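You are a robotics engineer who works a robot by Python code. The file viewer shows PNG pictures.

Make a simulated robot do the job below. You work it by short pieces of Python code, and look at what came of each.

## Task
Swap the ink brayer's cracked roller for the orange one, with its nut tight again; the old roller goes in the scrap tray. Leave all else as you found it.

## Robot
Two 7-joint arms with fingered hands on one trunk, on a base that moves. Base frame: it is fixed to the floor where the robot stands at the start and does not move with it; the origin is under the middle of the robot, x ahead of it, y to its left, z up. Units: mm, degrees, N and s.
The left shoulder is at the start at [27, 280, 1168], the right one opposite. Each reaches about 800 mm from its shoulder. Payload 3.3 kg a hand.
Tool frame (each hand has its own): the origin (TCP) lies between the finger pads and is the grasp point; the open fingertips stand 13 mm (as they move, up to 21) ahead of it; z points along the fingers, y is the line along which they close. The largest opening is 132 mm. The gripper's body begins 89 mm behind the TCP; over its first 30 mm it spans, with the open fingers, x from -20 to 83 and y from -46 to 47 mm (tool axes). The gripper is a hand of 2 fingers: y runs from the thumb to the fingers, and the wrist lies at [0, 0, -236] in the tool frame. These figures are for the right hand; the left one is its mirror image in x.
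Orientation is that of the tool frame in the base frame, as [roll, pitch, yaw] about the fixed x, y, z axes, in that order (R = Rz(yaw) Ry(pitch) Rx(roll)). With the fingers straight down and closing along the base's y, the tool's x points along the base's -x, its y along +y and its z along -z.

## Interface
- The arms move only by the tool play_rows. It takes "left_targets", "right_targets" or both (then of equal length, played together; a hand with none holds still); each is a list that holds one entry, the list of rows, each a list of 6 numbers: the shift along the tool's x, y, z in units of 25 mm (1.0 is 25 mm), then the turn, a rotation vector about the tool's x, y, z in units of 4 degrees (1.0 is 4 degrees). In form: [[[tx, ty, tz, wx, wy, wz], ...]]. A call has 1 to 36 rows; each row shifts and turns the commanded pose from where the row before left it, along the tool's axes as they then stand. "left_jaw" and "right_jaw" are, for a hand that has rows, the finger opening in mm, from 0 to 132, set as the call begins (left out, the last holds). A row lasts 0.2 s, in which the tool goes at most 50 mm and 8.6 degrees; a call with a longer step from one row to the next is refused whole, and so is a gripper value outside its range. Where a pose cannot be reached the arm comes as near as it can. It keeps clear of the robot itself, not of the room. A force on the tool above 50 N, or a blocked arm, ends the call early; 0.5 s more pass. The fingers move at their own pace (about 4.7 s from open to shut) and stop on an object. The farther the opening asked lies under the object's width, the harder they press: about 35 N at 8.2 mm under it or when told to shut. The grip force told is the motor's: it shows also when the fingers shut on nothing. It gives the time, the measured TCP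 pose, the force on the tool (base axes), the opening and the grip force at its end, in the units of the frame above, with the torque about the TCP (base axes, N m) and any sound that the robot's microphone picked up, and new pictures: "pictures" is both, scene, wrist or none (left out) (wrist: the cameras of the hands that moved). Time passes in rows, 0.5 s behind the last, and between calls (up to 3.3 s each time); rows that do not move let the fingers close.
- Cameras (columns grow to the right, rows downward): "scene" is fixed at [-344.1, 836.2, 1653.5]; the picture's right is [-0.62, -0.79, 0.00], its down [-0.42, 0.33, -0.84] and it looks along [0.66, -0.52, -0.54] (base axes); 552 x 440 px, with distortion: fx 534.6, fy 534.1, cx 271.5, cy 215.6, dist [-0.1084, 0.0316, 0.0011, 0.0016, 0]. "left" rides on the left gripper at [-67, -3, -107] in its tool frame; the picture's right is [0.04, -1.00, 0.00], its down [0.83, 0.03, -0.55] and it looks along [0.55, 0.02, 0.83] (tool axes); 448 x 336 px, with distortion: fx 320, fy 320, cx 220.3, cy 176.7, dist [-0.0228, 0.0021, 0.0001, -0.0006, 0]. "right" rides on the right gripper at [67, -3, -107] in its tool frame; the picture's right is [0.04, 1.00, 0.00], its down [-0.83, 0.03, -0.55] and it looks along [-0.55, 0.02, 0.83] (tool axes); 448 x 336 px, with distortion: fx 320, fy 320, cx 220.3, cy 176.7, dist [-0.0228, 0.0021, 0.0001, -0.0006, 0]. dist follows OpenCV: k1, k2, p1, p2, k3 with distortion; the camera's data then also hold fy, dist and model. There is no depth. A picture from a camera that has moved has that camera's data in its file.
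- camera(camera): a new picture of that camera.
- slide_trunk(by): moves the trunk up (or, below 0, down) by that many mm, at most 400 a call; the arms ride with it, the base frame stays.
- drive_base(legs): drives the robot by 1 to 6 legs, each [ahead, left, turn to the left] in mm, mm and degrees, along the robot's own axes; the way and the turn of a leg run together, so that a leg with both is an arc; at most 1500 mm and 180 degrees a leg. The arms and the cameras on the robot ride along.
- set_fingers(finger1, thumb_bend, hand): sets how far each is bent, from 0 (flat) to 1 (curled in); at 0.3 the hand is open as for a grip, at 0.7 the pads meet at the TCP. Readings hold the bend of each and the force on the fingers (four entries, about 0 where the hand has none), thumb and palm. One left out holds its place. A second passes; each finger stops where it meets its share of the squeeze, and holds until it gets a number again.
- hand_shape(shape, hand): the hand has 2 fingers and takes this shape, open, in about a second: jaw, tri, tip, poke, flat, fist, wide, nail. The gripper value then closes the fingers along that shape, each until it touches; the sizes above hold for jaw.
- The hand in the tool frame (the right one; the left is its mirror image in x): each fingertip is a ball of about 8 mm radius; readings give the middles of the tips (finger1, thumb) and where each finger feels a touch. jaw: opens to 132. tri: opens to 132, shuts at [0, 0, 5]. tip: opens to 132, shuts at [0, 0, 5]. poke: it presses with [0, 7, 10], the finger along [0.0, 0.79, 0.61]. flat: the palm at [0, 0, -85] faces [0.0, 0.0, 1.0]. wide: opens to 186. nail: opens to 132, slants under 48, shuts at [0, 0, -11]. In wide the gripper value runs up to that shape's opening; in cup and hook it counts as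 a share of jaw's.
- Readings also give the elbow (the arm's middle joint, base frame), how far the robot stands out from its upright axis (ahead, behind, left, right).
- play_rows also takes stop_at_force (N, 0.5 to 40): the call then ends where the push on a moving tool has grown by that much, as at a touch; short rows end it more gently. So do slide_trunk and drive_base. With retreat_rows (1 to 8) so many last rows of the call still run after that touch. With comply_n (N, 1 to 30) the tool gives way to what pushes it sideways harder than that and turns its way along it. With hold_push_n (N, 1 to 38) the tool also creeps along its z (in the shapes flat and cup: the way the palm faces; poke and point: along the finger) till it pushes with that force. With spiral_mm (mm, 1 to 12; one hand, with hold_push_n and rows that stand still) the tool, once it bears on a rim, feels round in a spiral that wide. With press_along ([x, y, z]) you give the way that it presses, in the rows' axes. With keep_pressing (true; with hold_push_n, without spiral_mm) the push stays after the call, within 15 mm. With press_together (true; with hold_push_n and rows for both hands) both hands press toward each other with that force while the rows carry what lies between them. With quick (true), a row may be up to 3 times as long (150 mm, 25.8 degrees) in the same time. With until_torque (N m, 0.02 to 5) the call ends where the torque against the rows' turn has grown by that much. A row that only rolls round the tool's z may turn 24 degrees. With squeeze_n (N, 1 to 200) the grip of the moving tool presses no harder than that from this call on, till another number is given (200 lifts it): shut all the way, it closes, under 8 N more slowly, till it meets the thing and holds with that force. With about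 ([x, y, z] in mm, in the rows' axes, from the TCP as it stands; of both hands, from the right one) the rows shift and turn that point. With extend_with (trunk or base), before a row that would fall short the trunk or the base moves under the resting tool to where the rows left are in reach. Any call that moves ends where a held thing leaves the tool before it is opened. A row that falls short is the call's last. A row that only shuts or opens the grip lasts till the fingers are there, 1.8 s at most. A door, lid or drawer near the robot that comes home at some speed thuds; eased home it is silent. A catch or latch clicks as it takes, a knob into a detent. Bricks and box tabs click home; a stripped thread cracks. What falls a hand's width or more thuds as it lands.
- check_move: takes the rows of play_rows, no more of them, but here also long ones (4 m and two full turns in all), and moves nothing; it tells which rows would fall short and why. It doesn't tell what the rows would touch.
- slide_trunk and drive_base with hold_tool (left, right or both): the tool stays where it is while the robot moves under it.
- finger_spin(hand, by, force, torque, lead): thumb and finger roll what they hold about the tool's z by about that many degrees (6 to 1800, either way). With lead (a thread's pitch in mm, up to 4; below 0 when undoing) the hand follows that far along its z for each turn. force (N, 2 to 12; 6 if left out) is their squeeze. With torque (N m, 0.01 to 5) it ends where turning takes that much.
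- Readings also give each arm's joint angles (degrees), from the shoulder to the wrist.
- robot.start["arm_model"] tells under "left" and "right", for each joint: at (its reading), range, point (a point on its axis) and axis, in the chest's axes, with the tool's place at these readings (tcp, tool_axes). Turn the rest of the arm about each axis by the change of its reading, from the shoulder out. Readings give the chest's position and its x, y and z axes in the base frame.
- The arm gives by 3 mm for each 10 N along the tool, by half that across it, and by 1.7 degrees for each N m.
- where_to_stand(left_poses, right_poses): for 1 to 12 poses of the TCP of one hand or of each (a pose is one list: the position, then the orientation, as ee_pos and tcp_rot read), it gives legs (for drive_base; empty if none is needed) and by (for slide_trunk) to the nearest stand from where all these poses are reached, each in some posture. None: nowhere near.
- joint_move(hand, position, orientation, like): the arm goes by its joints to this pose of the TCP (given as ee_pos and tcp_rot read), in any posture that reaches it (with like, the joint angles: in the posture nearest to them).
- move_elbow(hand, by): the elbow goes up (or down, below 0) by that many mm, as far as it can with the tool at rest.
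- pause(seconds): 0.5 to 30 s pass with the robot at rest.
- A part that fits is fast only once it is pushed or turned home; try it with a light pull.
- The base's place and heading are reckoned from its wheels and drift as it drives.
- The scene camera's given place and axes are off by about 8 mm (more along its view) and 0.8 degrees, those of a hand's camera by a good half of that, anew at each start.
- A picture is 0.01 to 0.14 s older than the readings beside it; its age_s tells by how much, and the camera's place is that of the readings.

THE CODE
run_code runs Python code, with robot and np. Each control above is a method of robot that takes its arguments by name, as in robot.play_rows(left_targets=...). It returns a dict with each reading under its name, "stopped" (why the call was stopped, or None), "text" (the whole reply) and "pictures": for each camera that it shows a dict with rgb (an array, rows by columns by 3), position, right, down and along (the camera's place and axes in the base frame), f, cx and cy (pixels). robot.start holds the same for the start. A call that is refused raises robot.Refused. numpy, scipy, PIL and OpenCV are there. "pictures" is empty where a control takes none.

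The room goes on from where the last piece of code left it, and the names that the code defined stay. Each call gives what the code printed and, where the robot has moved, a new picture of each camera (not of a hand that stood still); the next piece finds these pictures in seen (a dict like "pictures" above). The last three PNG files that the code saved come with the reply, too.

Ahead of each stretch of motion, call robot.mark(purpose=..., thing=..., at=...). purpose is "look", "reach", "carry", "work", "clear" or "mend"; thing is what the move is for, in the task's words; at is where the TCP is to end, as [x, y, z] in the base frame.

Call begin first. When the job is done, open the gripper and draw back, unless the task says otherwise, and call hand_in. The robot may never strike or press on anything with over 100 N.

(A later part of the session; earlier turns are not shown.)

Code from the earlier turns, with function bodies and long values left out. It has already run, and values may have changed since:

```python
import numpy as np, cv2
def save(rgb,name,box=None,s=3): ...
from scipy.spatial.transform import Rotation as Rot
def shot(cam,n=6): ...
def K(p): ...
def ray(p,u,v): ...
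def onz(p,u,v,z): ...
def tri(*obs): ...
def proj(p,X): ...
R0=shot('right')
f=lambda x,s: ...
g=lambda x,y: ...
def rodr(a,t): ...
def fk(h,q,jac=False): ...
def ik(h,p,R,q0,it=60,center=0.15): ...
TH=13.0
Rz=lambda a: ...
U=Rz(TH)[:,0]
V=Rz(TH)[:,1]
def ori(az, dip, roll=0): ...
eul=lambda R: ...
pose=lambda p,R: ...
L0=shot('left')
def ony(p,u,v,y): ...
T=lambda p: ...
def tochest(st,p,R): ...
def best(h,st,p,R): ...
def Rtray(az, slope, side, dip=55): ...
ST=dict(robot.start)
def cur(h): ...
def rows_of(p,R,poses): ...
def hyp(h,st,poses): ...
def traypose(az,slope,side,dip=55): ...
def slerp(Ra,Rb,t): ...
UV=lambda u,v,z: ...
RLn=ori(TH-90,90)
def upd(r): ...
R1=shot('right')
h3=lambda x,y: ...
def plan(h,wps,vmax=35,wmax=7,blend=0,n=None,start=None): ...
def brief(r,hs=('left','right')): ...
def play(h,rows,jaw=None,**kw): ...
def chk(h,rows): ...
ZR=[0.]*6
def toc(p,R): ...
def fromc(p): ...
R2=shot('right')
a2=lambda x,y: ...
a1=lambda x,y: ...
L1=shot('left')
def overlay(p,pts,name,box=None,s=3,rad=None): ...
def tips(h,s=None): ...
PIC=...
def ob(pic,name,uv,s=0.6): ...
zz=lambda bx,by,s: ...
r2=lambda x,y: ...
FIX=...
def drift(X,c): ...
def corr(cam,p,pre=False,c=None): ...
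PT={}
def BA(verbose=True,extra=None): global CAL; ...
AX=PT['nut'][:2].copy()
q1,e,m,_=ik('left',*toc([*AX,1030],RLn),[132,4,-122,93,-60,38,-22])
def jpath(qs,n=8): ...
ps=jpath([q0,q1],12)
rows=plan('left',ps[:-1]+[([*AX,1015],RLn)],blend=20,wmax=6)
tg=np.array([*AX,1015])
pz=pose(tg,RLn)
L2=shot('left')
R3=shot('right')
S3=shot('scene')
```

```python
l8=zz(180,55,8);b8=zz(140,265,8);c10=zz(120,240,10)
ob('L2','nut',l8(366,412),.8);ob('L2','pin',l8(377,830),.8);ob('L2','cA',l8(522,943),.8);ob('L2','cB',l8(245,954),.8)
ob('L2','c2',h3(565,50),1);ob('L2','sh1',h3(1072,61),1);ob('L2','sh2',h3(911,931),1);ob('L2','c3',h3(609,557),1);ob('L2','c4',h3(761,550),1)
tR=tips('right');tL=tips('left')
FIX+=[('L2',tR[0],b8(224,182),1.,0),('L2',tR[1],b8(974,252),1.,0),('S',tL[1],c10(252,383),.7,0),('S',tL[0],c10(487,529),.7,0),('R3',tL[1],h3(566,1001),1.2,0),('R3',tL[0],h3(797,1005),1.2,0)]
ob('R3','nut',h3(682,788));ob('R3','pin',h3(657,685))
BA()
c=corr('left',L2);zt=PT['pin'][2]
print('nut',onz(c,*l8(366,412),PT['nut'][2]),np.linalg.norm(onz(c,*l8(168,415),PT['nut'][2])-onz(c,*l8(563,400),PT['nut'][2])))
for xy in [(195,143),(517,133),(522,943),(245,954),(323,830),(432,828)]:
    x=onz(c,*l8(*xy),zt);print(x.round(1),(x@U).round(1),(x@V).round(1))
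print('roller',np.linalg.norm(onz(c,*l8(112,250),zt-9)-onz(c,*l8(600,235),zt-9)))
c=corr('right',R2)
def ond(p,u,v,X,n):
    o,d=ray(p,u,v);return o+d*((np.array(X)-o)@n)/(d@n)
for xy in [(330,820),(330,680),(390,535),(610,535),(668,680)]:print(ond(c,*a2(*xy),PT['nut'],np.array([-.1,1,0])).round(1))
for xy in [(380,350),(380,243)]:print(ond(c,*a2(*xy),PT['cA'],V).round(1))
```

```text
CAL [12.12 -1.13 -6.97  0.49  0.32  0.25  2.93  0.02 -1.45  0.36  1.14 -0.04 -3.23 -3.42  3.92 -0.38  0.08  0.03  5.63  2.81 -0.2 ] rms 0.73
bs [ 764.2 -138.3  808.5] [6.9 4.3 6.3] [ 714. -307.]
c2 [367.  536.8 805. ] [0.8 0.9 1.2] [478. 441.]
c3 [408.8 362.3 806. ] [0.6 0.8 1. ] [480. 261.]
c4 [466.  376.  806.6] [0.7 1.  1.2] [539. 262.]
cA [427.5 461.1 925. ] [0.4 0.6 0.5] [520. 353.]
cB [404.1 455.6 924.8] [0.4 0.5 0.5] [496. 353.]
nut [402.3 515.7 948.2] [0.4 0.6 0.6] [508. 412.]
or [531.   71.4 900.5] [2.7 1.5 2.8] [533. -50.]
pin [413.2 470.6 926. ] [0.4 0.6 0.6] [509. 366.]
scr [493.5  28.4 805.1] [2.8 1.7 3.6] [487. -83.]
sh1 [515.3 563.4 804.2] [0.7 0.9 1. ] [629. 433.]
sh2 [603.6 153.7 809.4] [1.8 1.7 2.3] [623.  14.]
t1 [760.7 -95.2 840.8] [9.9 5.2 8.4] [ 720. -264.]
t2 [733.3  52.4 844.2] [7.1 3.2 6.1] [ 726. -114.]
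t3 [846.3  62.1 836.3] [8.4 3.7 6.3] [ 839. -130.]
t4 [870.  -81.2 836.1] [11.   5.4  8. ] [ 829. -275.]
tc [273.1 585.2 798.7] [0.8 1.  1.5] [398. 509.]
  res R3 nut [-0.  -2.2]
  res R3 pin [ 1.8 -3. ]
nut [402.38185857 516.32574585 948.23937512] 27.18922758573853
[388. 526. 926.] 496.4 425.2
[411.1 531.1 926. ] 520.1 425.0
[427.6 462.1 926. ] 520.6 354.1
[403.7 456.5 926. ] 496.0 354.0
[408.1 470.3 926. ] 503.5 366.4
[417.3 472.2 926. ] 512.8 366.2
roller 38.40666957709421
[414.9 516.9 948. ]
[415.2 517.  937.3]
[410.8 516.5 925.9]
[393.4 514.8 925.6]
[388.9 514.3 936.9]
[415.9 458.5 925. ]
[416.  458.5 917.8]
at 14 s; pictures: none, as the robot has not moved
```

```python
AX=np.array([402.3,516.0])
tg=np.array([*AX,947.3])-0.5*RLn[:,1]
robot.mark(purpose='reach',thing='nut',at=[float(x) for x in tg])
r=play('left',plan('left',[(tg,RLn)],vmax=18),jaw=38)
L3=shot('left');R4=shot('right');print(ST['left_fingertips'])
def circ(c,rad,z,n=24): return [np.array([c[0]+rad*np.cos(a),c[1]+rad*np.sin(a),z]) for a in np.arange(n)*2*np.pi/n]
overlay(corr('left',L3),circ(AX,13.3,948.2)+[[*AX,948.2],PT['pin'],PT['cA'],PT['cB']]+tips('left'),'a.png',(130,100,330,260),6)
overlay(corr('right',R4),tips('left')+[PT['nut']],'b.png',(170,200,290,300),8,rad=8)
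```

```text
t 16.3 stopped: None
  left [402.5, 516.0, 946.9] [-179.9, 0.1, -77.1] F [-0.5, -0.3, 0.4] M [-0.02, -0.03, 0.03] w 38.1 gf 0.0 [0.0, 0.0, 0.1, 0.0, 0.0, 0.0] q [124.5, 11.0, -114.4, 105.4, -64.6, 25.8, -16.2]
   > left joints allow a turn about the tool's z of: [170.0, -190.0]
[[-0.4, 27.0, 4.3], [0.0, -26.9, 5.1]]
at 16 s; pictures: scene, left, a.png, b.png
```

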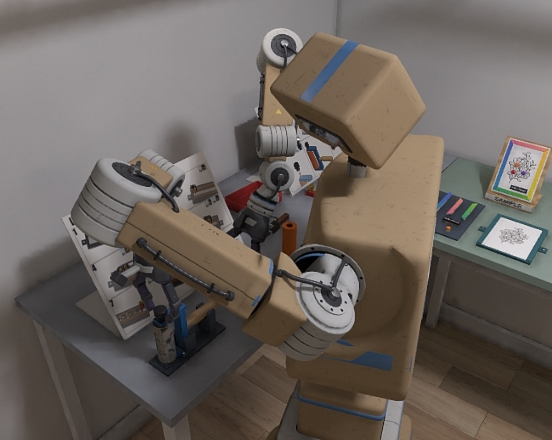

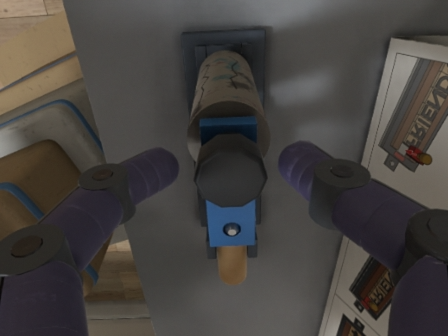

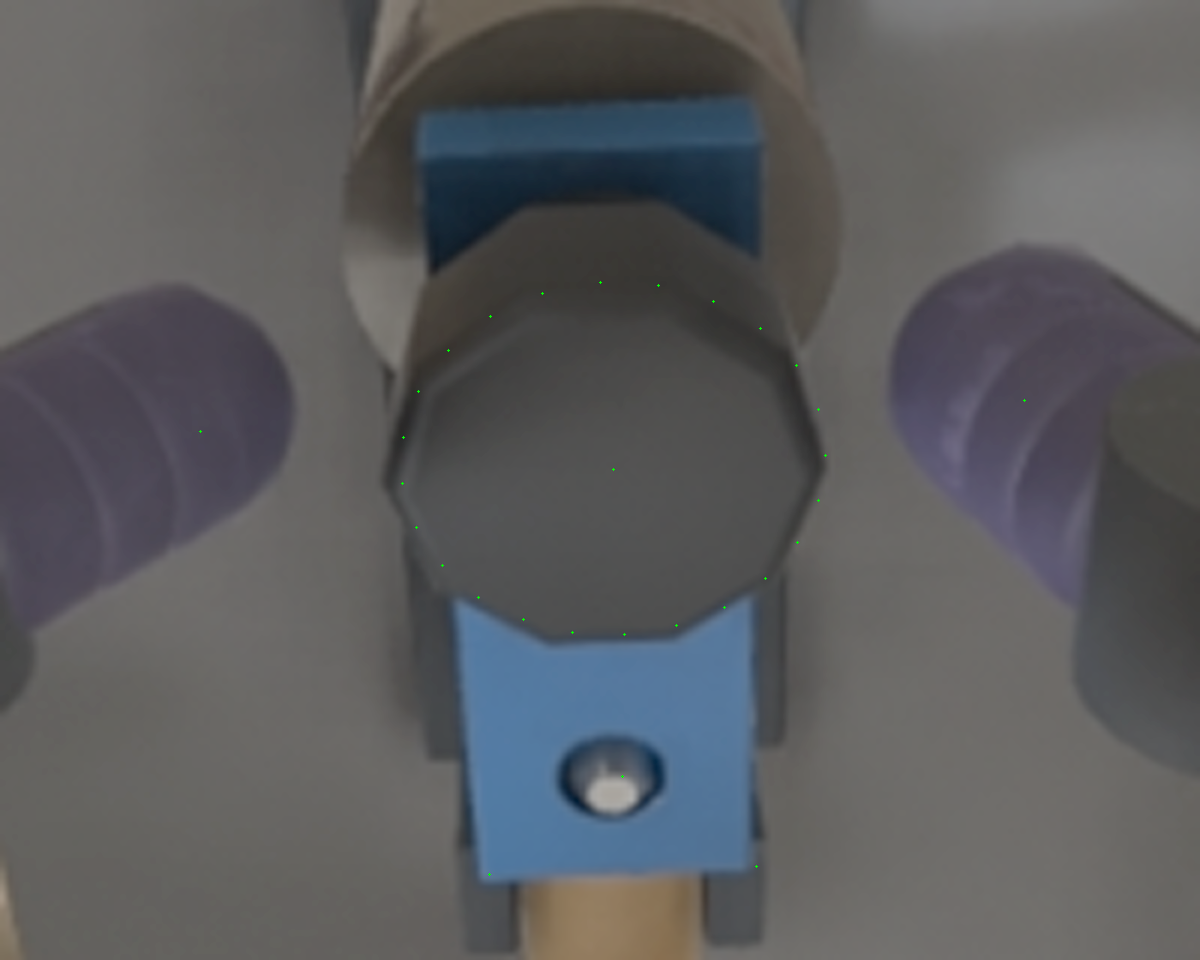

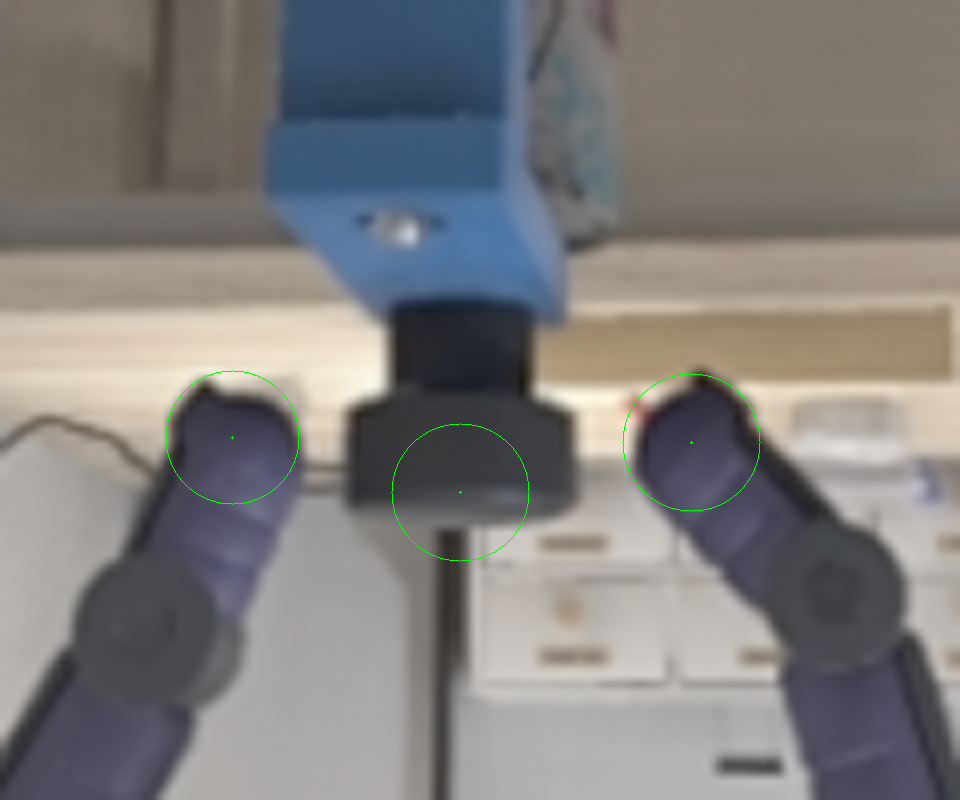

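```python
MOUNT={}
for h in ('left','right'):
    s=robot.start;p=np.array(s[h+'_ee_pos']);R=Rot.from_euler('xyz',s[h+'_tcp_rot'],degrees=True).as_matrix();c=s['pictures'][h]
    MOUNT[h]=(R.T@(c['position']-p),R.T@np.stack([c['right'],c['down'],c['along']],1));print(MOUNT[h][0])
def tcp_of(h,c):
    R=np.stack([c['right'],c['down'],c['along']],1)@MOUNT[h][1].T;return c['position']-R@MOUNT[h][0],R
for h,c in [('left',L0),('left',L1),('left',L2),('left',L3),('right',R0),('right',R1),('right',R2),('right',R3),('right',R4),('left',seen['left']),('left',shot('left',1))]:
    p,R=tcp_of(h,c);print(h,p.round(1),eul(R).round(2))
print(ST['right_ee_pos'],robot.camera(camera='left').keys())
```

```text
[ -65.60711532   -2.51483895 -108.11467063]
[  66.07938261   -4.07895749 -108.5564245 ]
left [ 303.9  362.8 1060.8] [-180.    -0.1 -179.9]
left [ 220.1  678.9 1062.3] [-179.83   -0.22 -147.41]
left [ 402.9  515.7 1013.1] [-179.84    0.22  -76.91]
left [401.2 517.  945.1] [-179.89    0.2   -77.14]
right [ 278.3   53.5 1171.9] [-179.8   -0.2 -180. ]
right [ 366.9  405.4 1171.1] [-179.69   -0.28 -147.5 ]
right [427.9 330.6 932.2] [-179.86   34.72  -88.18]
right [429.  330.8 933.6] [-179.95   34.95  -88.24]
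right [429.  330.9 933.6] [-179.96   34.94  -88.25]
left [401.2 517.  945.1] [-179.89    0.2   -77.14]
left [401.2 517.  945.1] [-179.89    0.2   -77.14]
[428.7, 330.8, 935.8] dict_keys(['stopped', 'text', 'taken', 'pictures'])
at 16 s; pictures: none, as the robot has not moved
```

```python
robot.mark(purpose='work',thing='nut',at=[403.3,515.2,947.5])
p,R=cur('left')
r=play('left',plan('left',[(p+R@[1.1,-0.6,-0.4],RLn@Rz(18))]),jaw=32)
r=upd(robot.finger_spin(hand='left',by=-180,force=10,lead=-1.5));print(r['text'])
L4=shot('left');R5=shot('right')
overlay(L4,[],'a.png',(130,100,330,260),6)
overlay(R5,[],'b.png',(170,200,290,300),8)
```

```text
t 17.7 stopped: None
  left [403.9, 514.5, 947.9] [179.8, -0.5, -94.8] F [0.7, 0.0, 0.5] M [0.0, -0.01, 0.01] w 33.8 gf 0.0 [0.0, 0.0, 0.1, 0.1, 0.0, 0.0] q [125.3, 10.6, -116.1, 104.8, -62.5, 27.0, -34.1]
   > left joints allow a turn about the tool's z of: [150.0, -210.0]
t: 27.2
left_ee_pos: [404.6, 514.0, 948.5]
left_tcp_rot: [-180.0, 0.4, 85.1]
left_force: [-0.3, -0.8, -0.8]
left_mean force: [-0.06, -0.66, -0.12]
left_moment: [0.0, -0.03, 0.01]
left_grip_width: 34.1
left_grip_force: 0.0
left_shape: tip
left_bend: [0.6, 0.59]
left_finger forces: [0.0, 0.0, 0.0, 0.1, 0.0, 0.0]
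left_fingertips: [[-0.4, 24.3, 5.1], [-0.4, -25.4, 4.9]]
left_joint angles: [112.7, 13.3, -97.6, 101.3, -83.0, 19.4, 140.5]
left_elbow: [244.6, 640.8, 1267.2]
right_ee_pos: [428.8, 330.8, 935.8]
right_tcp_rot: [180.0, 35.0, -88.1]
right_force: [-0.2, -1.0, 0.1]
right_mean force: [0.04, 0.07, 0.1]
right_moment: [-0.01, -0.01, 0.03]
right_grip_width: 70.0
right_grip_force: 0.1
right_shape: jaw
right_bend: [0.49, 0.48]
right_finger forces: [0.0, 0.1, 0.1, 0.0, 0.1, 0.1]
right_fingertips: [[0.0, 42.1, 5.4], [0.0, -44.0, 4.0]]
right_joint angles: [132.0, 11.6, -128.5, 144.4, -24.9, -26.9, 57.3]
right_elbow: [551.4, 85.2, 1339.2]
trunk travel left (down, up): [-449.0, 312.0]
robot x, y, heading: [161.8, 215.9, 32.7]
stands out: [423.0, 305.0, 372.0, 393.0]
chest position: [169.9, 217.2, 1167.9]
chest axes: [[0.8421, 0.538, -0.0372], [-0.5383, 0.8427, 0.0], [0.0314, 0.02, 0.9993]]
fingers rolled: -180.0
strokes: 2
at 27 s; pictures: scene, left, a.png, b.png
```

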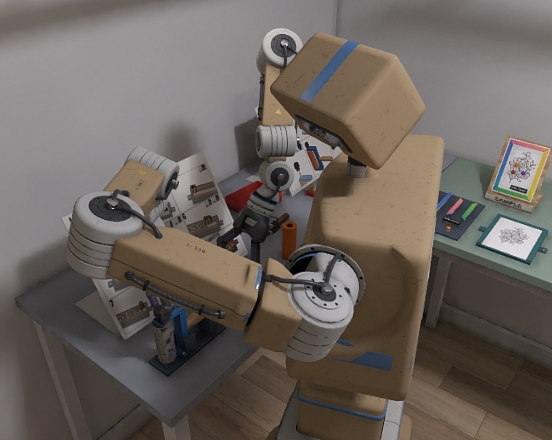

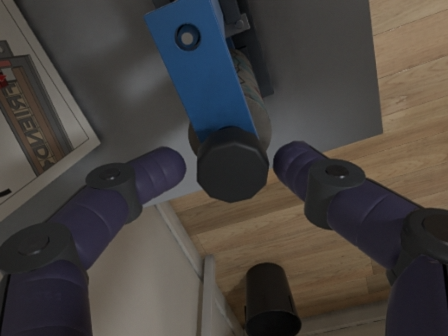

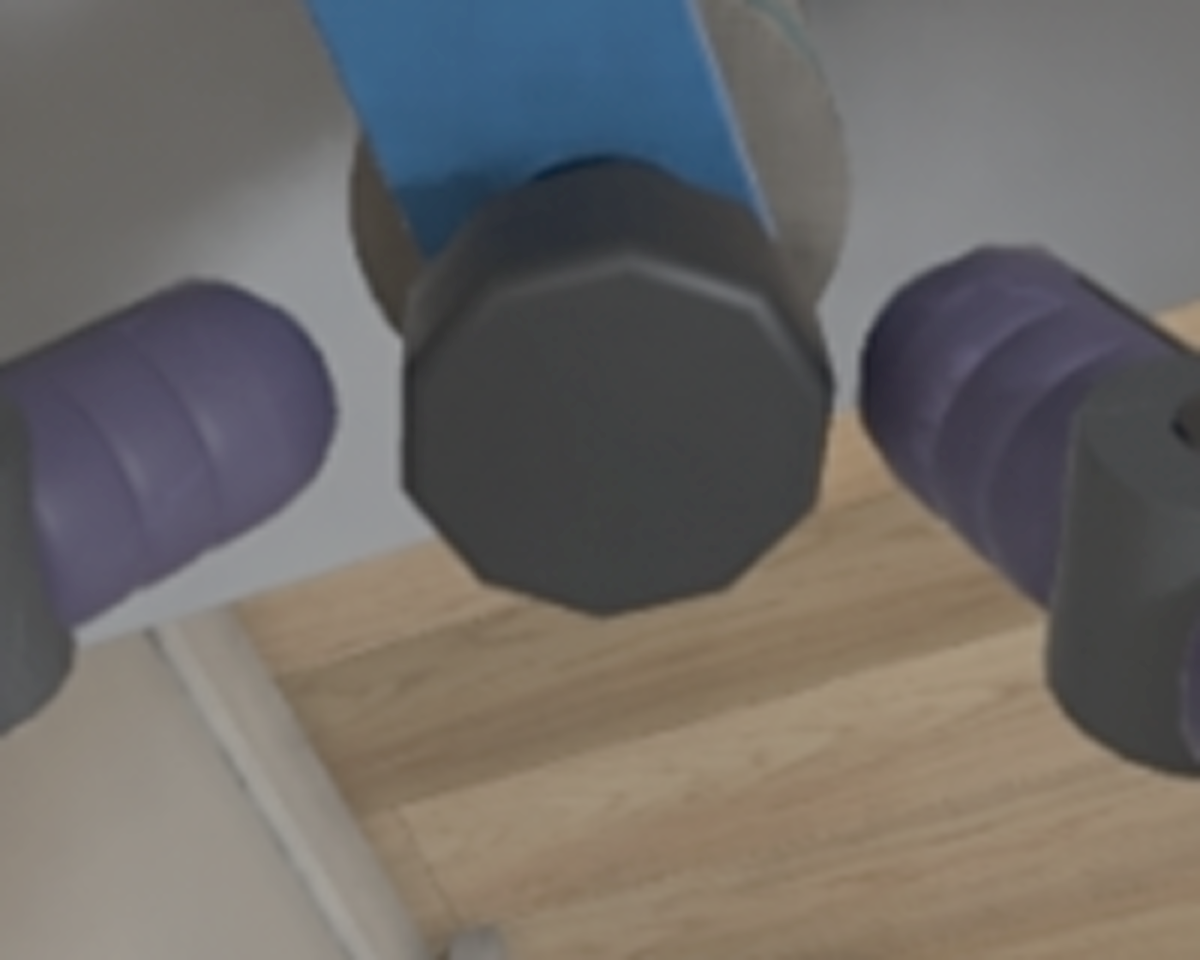

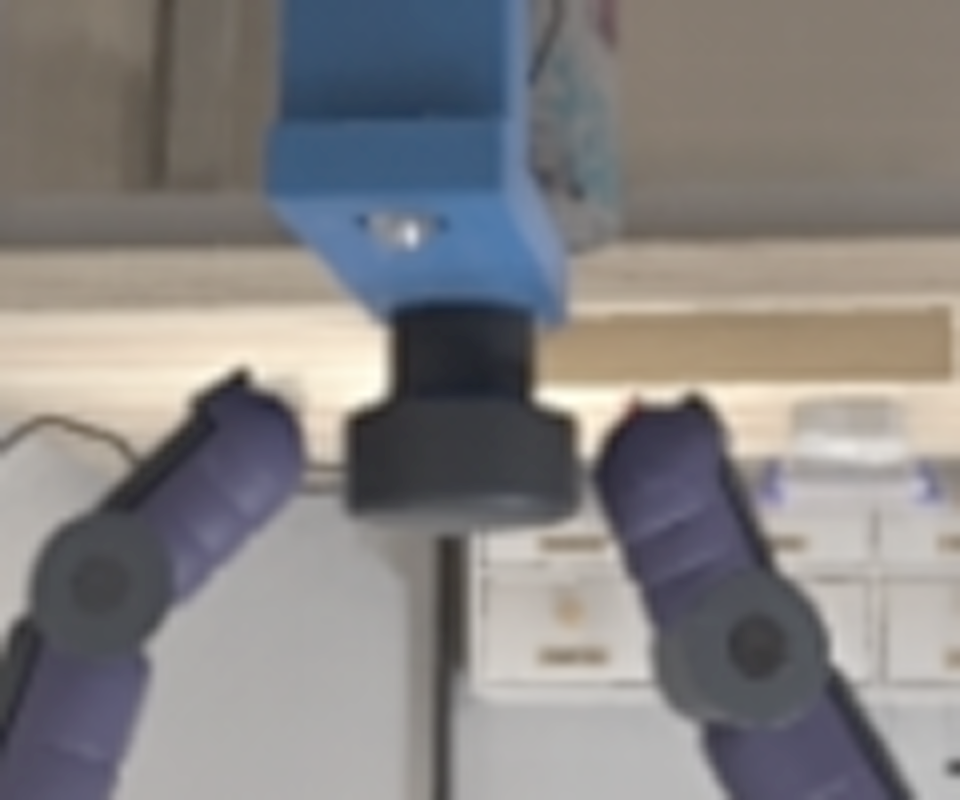

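```python
def nut_h(p):
    gray=p['rgb'].astype(float).mean(2)
    def edge(cols,r0,r1):
        pr=gray[r0:r1,cols[0]:cols[1]].mean(1);d=np.abs(np.diff(pr));k=d.argmax();a=max(0,k-2);w=d[a:k+3];return r0+a+.5+(w*np.arange(len(w))).sum()/w.sum()
    top=edge((229,234),260,280);pl=edge((203,207),222,232)
    return round(top,2),round(pl,2),round((top-pl)*0.885,2)
print([nut_h(x) for x in (R3,R4,R5)])
def spin_rows(h,deg,target=None,dz=0,rate=20):
    p,R=cur(h);tg=np.array(target if target is not None else p,float)+[0,0,dz]
    n=int(np.ceil(abs(deg)/rate))+2;w=np.minimum(1,np.minimum(np.arange(1,n+1),np.arange(n,0,-1))/3);tt=np.cumsum(w)/w.sum()
    rows=[];Rp=R;tp=0
    for t in tt:
        rows.append([float(x) for x in np.r_[Rp.T@(tg-p)*(t-tp)/25,0,0,deg*(t-tp)/4]]);Rp=R@Rz(deg*t);tp=t
    return rows
AX=np.array([403.4,514.2])
rows=spin_rows('left',288,[*AX,948.3])
try: r=play('left',rows)
except robot.Refused as e:
    print(e);p,R=cur('left');r=play('left',rows_of(p,R,[([*AX,948.3],R)])+spin_rows('left',288))
r=upd(robot.finger_spin(hand='left',by=-576,force=8,lead=-1.5));brief(r,('left',))
L5=shot('left');R6=shot('right');print(nut_h(R6))
overlay(L5,[],'a.png',(130,100,330,260),6)
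overlay(R6,[],'b.png',(170,200,290,300),8)
```

```text
[(np.float64(265.17), np.float64(230.03), np.float64(31.09)), (np.float64(265.17), np.float64(230.1), np.float64(31.04)), (np.float64(265.96), np.float64(230.1), np.float64(31.73))]
t 31.1 stopped: None
  left [403.8, 513.7, 948.8] [-179.7, -0.1, 157.1] F [0.5, 0.9, -0.2] M [0.01, -0.05, -0.01] w 34.5 gf 0.0 [0.0, 0.2, 0.1, 0.1, 0.1, 0.0] q [134.1, 5.6, -129.3, 107.0, -45.6, 31.3, -136.5]
   > left joints allow a turn about the tool's z of: [40.0, -320.0]
t 63.4 stopped: None
  left [403.5, 514.0, 951.4] [179.7, 0.3, 13.1] F [-0.1, 0.6, 0.5] M [0.0, 0.0, 0.01] w 32.6 gf 0.1 [0.0, 0.1, 0.0, 0.1, 0.0, 0.0] q [115.6, 13.2, -101.1, 102.4, -79.4, 21.4, 69.5]
   > left_mean force: [-0.32, -0.15, -0.33]
   > right_mean force: [0.08, 0.2, -0.02]
   > fingers rolled: -576.0
   > strokes: 4
(np.float64(276.44), np.float64(230.04), np.float64(41.07))
at 63 s; pictures: scene, left, a.png, b.png
```

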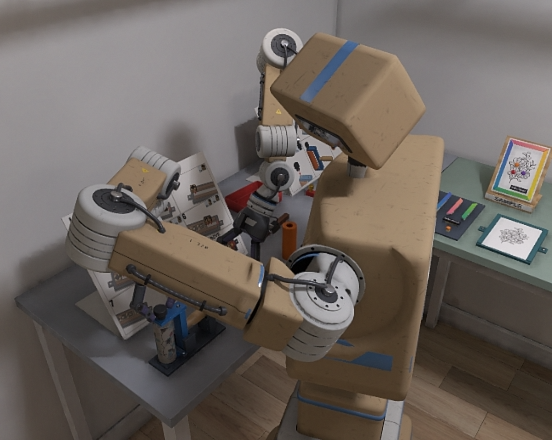

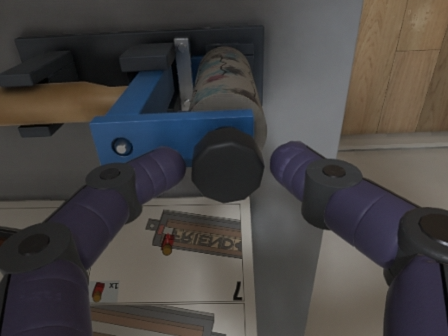

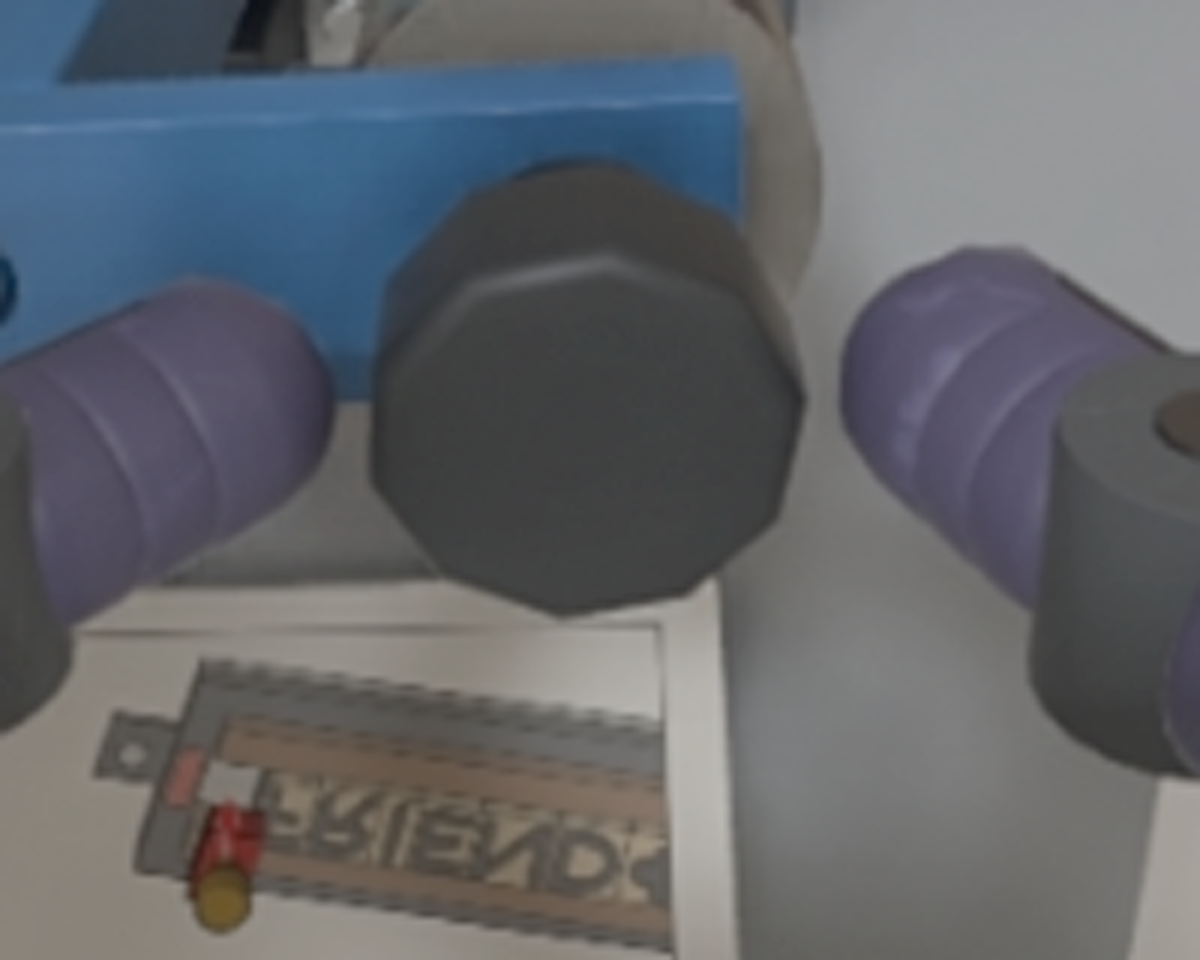

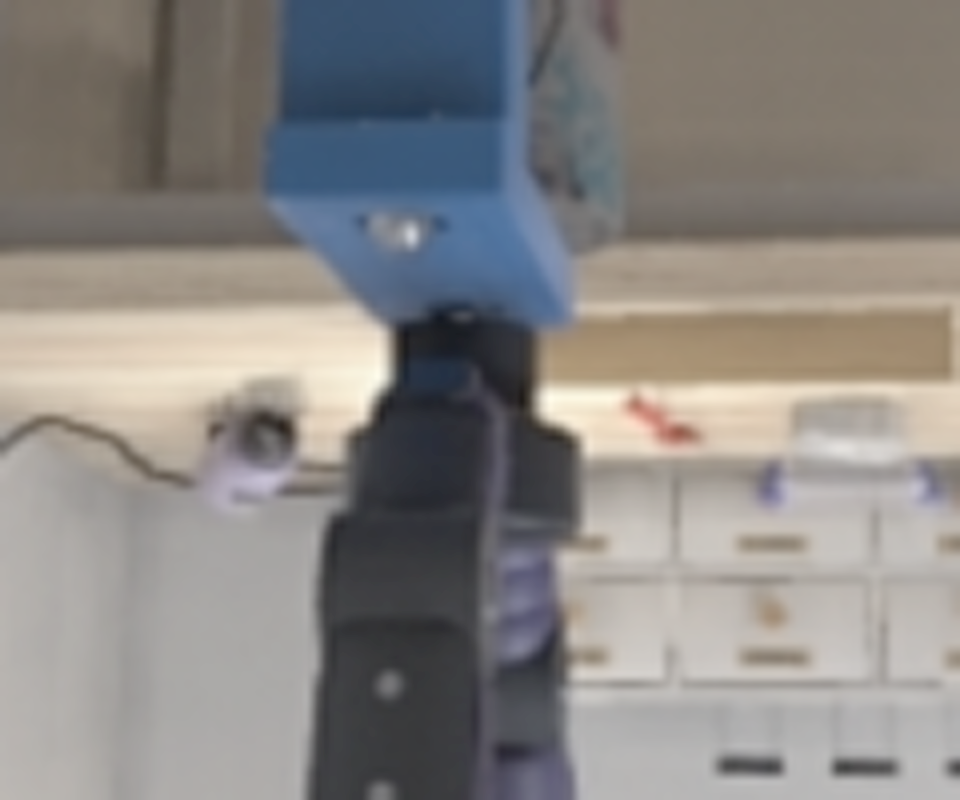

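```python
r=upd(robot.finger_spin(hand='left',by=-1080,force=8,lead=-1.3));brief(r,('left',))
L6=shot('left');R7=shot('right');print(nut_h(R7))
overlay(L6,[],'a.png',(130,100,330,260),6)
overlay(R7,[],'b.png',(170,200,290,300),8)
```

```text
t 112.1 stopped: it has come off its thread and is still held
  left [403.3, 514.9, 958.1] [-179.7, 0.7, 93.7] F [-0.4, 0.3, 0.0] M [-0.03, 0.02, -0.04] w 21.9 gf 8.7 [7.4, 0.1, 0.0, 0.0, 7.5, 0.1] q [117.5, 13.3, -102.2, 102.3, -78.2, 23.3, 149.9]
   > left_touch: [[-0.4, 13.3, 6.0], [-0.3, -12.8, 4.6]]
   > fingers rolled: -800.0
   > strokes: 5
(np.float64(276.48), np.float64(230.04), np.float64(41.1))
at 112 s; pictures: scene, left, a.png, b.png
```

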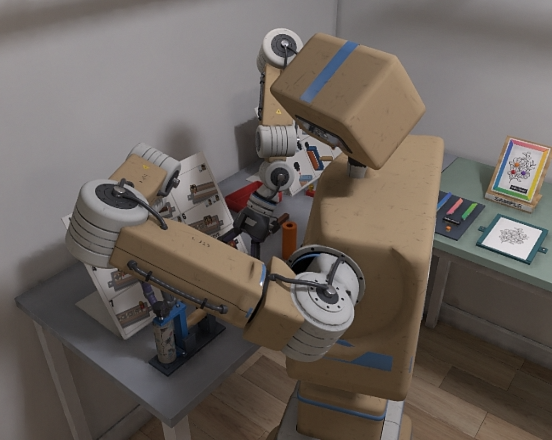

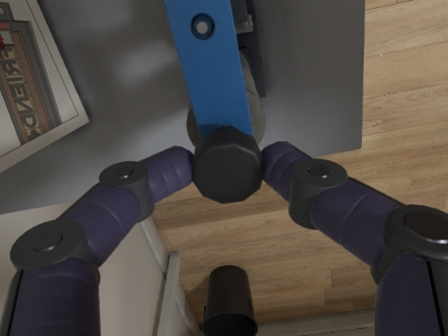

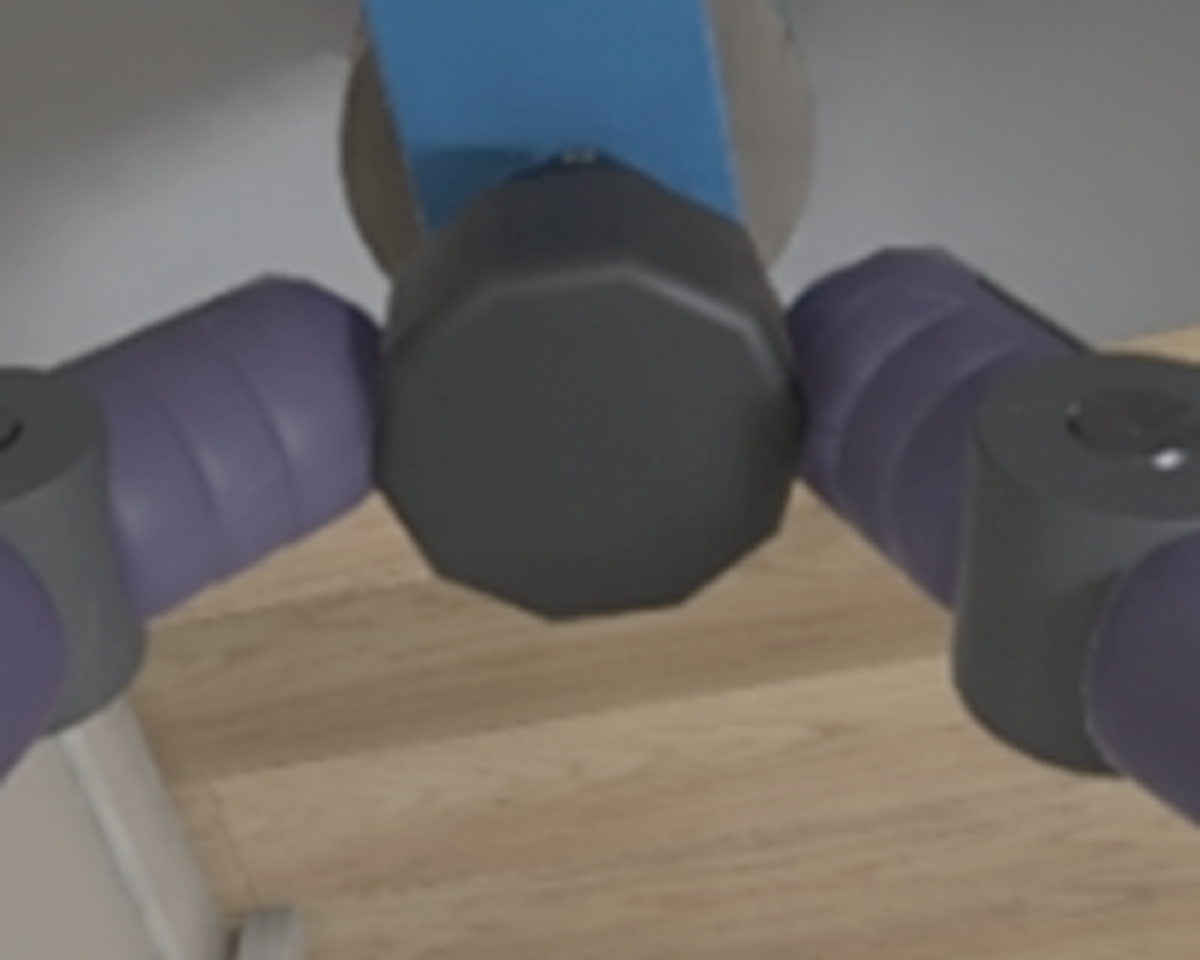

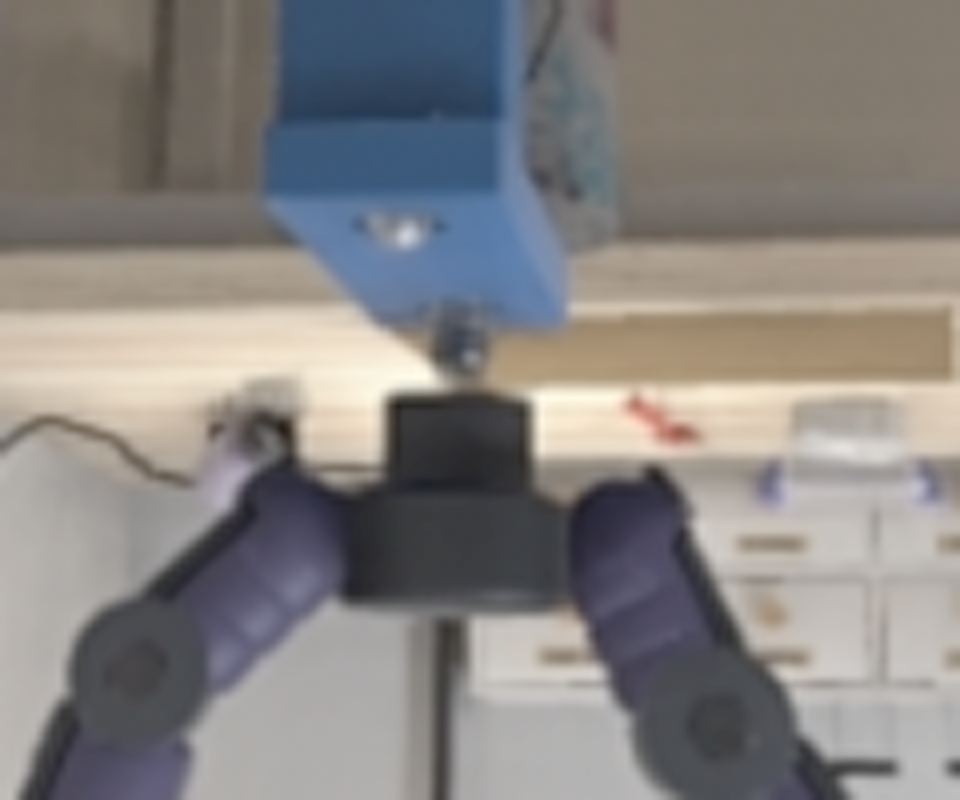

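```python
NUT=UV(450,400,0)[:2];Rn=ori(TH,90)
rows=plan('left',[([*AX,975],ori(85,90)),([*NUT,965],ori(30,90)),([*NUT,900],Rn),([*NUT,832],Rn)],vmax=25,wmax=8,blend=10)
c=robot.check_move(left_targets=[rows])['text'];print(len(rows),c)
if c.startswith('every'):
    robot.mark(purpose='carry',thing='nut',at=[float(NUT[0]),float(NUT[1]),822])
    r=play('left',rows)
    if r['stopped'] is None:
        r=play('left',[[0,0,2/25,0,0,0]]*9,stop_at_force=2.5)
L7=shot('left');R8=shot('right')
overlay(L7,[],'a.png',(130,100,330,260),6)
overlay(R8,[],'b.png',(170,90,310,270),6)
```

```text
16 every row is in reach
left fingertips at the last pose, as now bent (base frame): [[353.0, 472.0, 827.0], [344.0, 510.0, 827.0]]
t 115.7 stopped: None
  left [348.7, 491.5, 833.3] [179.9, 0.1, 13.0] F [-0.2, 0.1, -0.8] M [0.01, 0.02, -0.02] w 22.0 gf 34.9 [33.9, 0.0, 0.1, 0.0, 33.9, 0.0] q [108.9, 10.8, -118.9, 118.4, -60.0, 3.1, 84.5]
   > left_touch: [[-0.1, 15.0, 5.1], [0.2, -12.1, 4.0]]
   > left joints allow a turn about the tool's z of: [260.0, -90.0]
t 117.7 stopped: stopped in row 8 (left hand): the force on the tool changed by as much as was asked; the commanded pose now lies on the row's line, as far along as the tool got
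  left [350.0, 492.4, 821.9] [179.9, 0.0, 13.0] F [0.0, 0.4, 2.0] M [-0.02, -0.02, 0.0] w 21.9 gf 35.3 [34.1, 0.0, 0.0, 0.0, 34.5, 0.0] q [107.1, 10.4, -119.8, 117.2, -59.6, 1.4, 83.8]
   > left_touch: [[0.3, 14.4, 5.2], [0.0, -12.0, 4.1]]
   > left joints allow a turn about the tool's z of: [260.0, -90.0]
   > stopped in row 8 (left hand): the force on the tool changed by as much as was asked; the commanded pose now lies on the row's line, as far along as the tool got
at 118 s; pictures: scene, left, a.png, b.png
```

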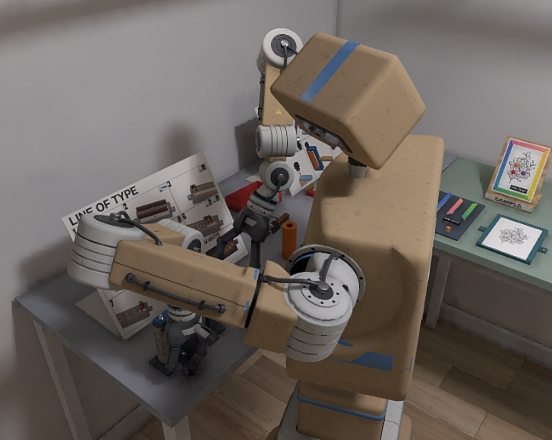

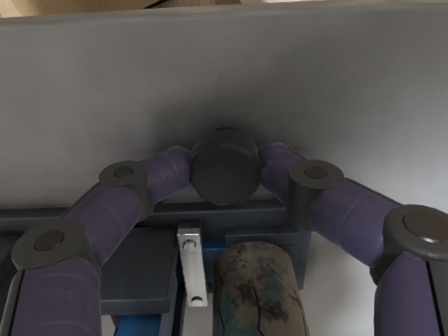

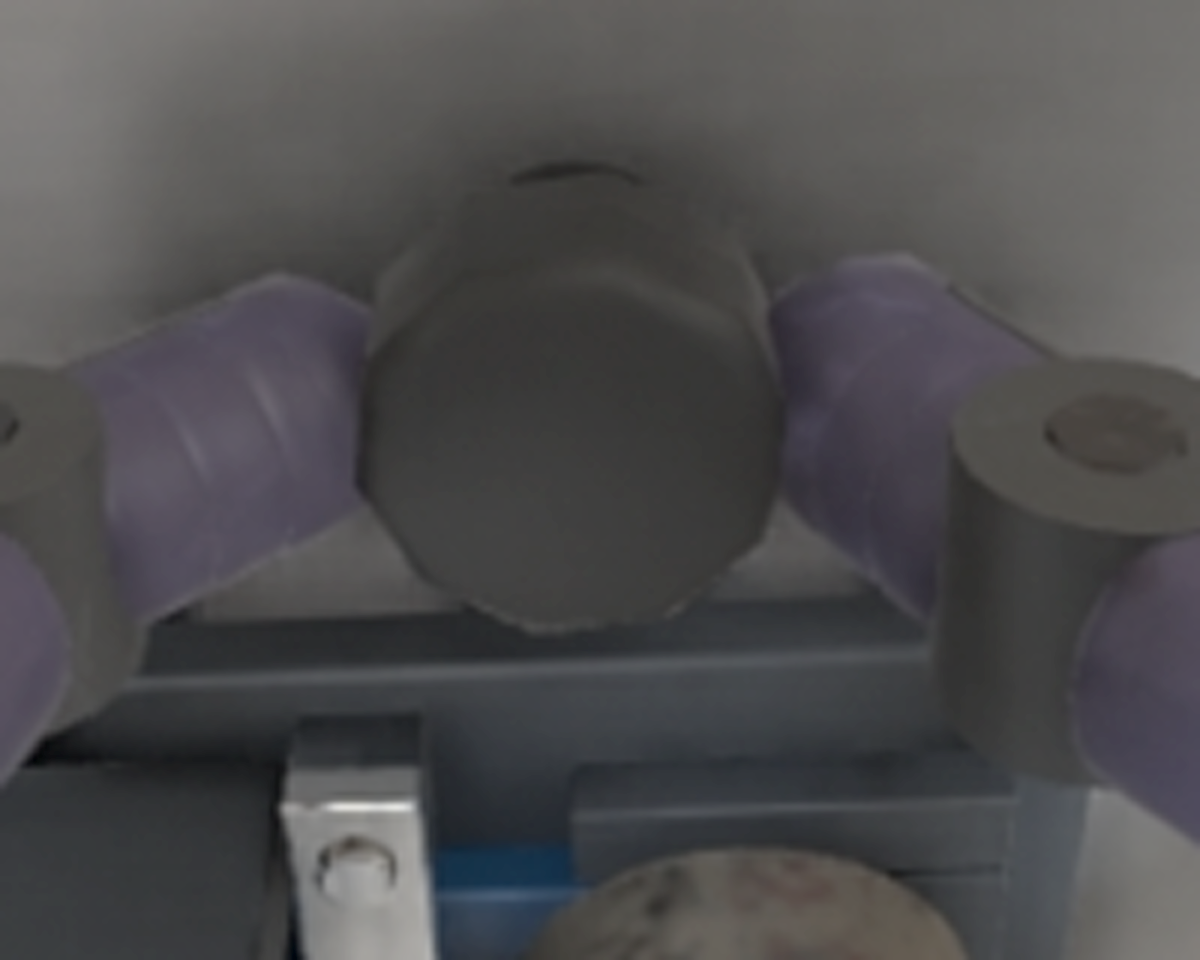

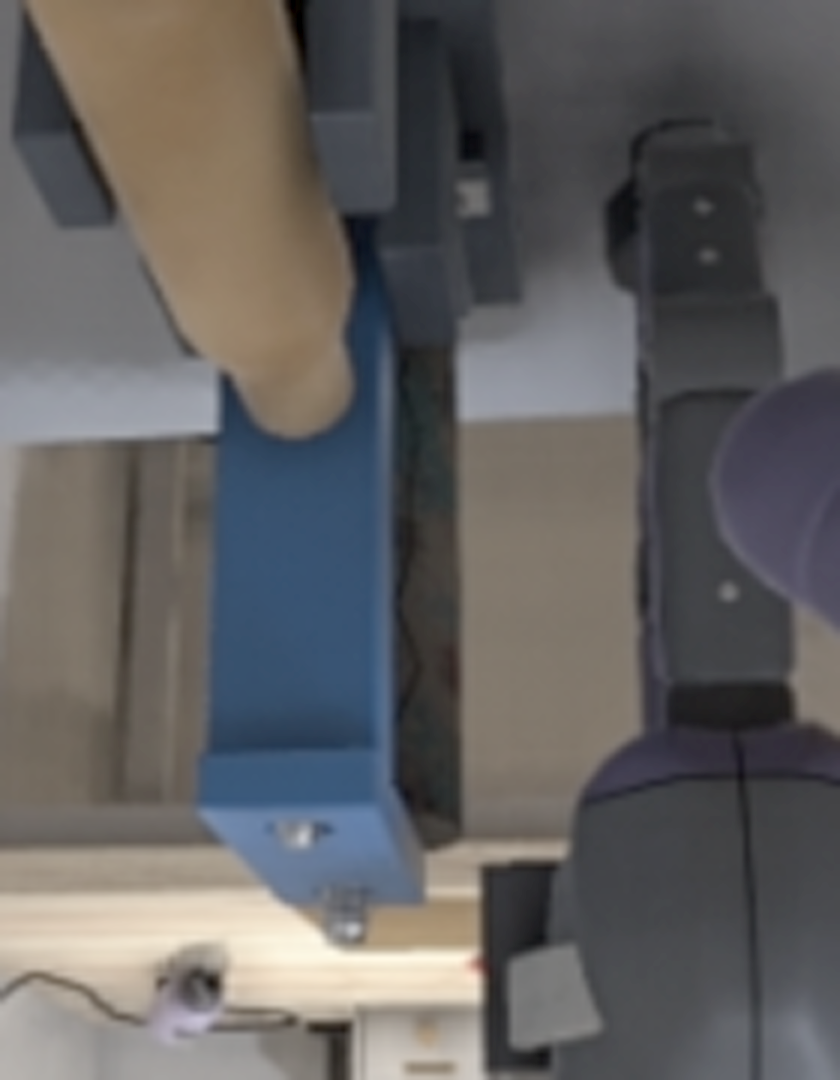

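```python
NUTP=cur('left')[0].copy();print(NUTP)
PL=np.array([*AX,925.8])-23*V
robot.mark(purpose='clear',thing='nut',at=[float(NUT[0]),float(NUT[1]),955])
r=play('left',[ZR],jaw=37)
if r['left_grip_width']>32:
    n2=NUTP-3*U
    rows=plan('left',[([*n2[:2],850],Rn),([*n2[:2],915],Rn),([*n2[:2],962],ori(-20,90)),([*PL[:2],958],RLn),([*PL[:2],945],RLn),(PL,RLn)],vmax=22,wmax=7.5,blend=7)
    robot.mark(purpose='reach',thing="brayer's blue arm",at=[float(x) for x in PL])
    r=play('left',rows)
L8=shot('left');R9=shot('right')
overlay(L8,[],'a.png',(110,40,350,250),5)
overlay(R9,[],'b.png',(170,200,290,300),8)
```

```text
[350.  492.4 821.9]
t 118.7 stopped: None
  left [350.0, 492.4, 821.4] [-180.0, 0.0, 13.0] F [0.1, 0.0, 0.2] M [-0.03, -0.01, 0.04] w 38.1 gf 0.1 [0.0, 0.1, 0.0, 0.0, 0.1, 0.1] q [107.0, 10.3, -119.8, 117.2, -59.6, 1.4, 83.8]
   > left_mean force: [0.03, 0.07, 0.92]
   > right_mean force: [-0.07, 0.3, 0.06]
   > left joints allow a turn about the tool's z of: [260.0, -90.0]
t 123.1 stopped: None
  left [406.0, 490.6, 925.6] [-179.9, 0.0, -77.0] F [-0.2, -0.5, 0.7] M [0.0, -0.02, 0.0] w 38.4 gf 0.1 [0.0, 0.0, 0.1, 0.0, 0.0, 0.1] q [124.5, 5.6, -118.5, 106.0, -57.4, 24.3, -10.2]
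   > left joints allow a turn about the tool's z of: [170.0, -190.0]
at 123 s; pictures: scene, left, a.png, b.png
```

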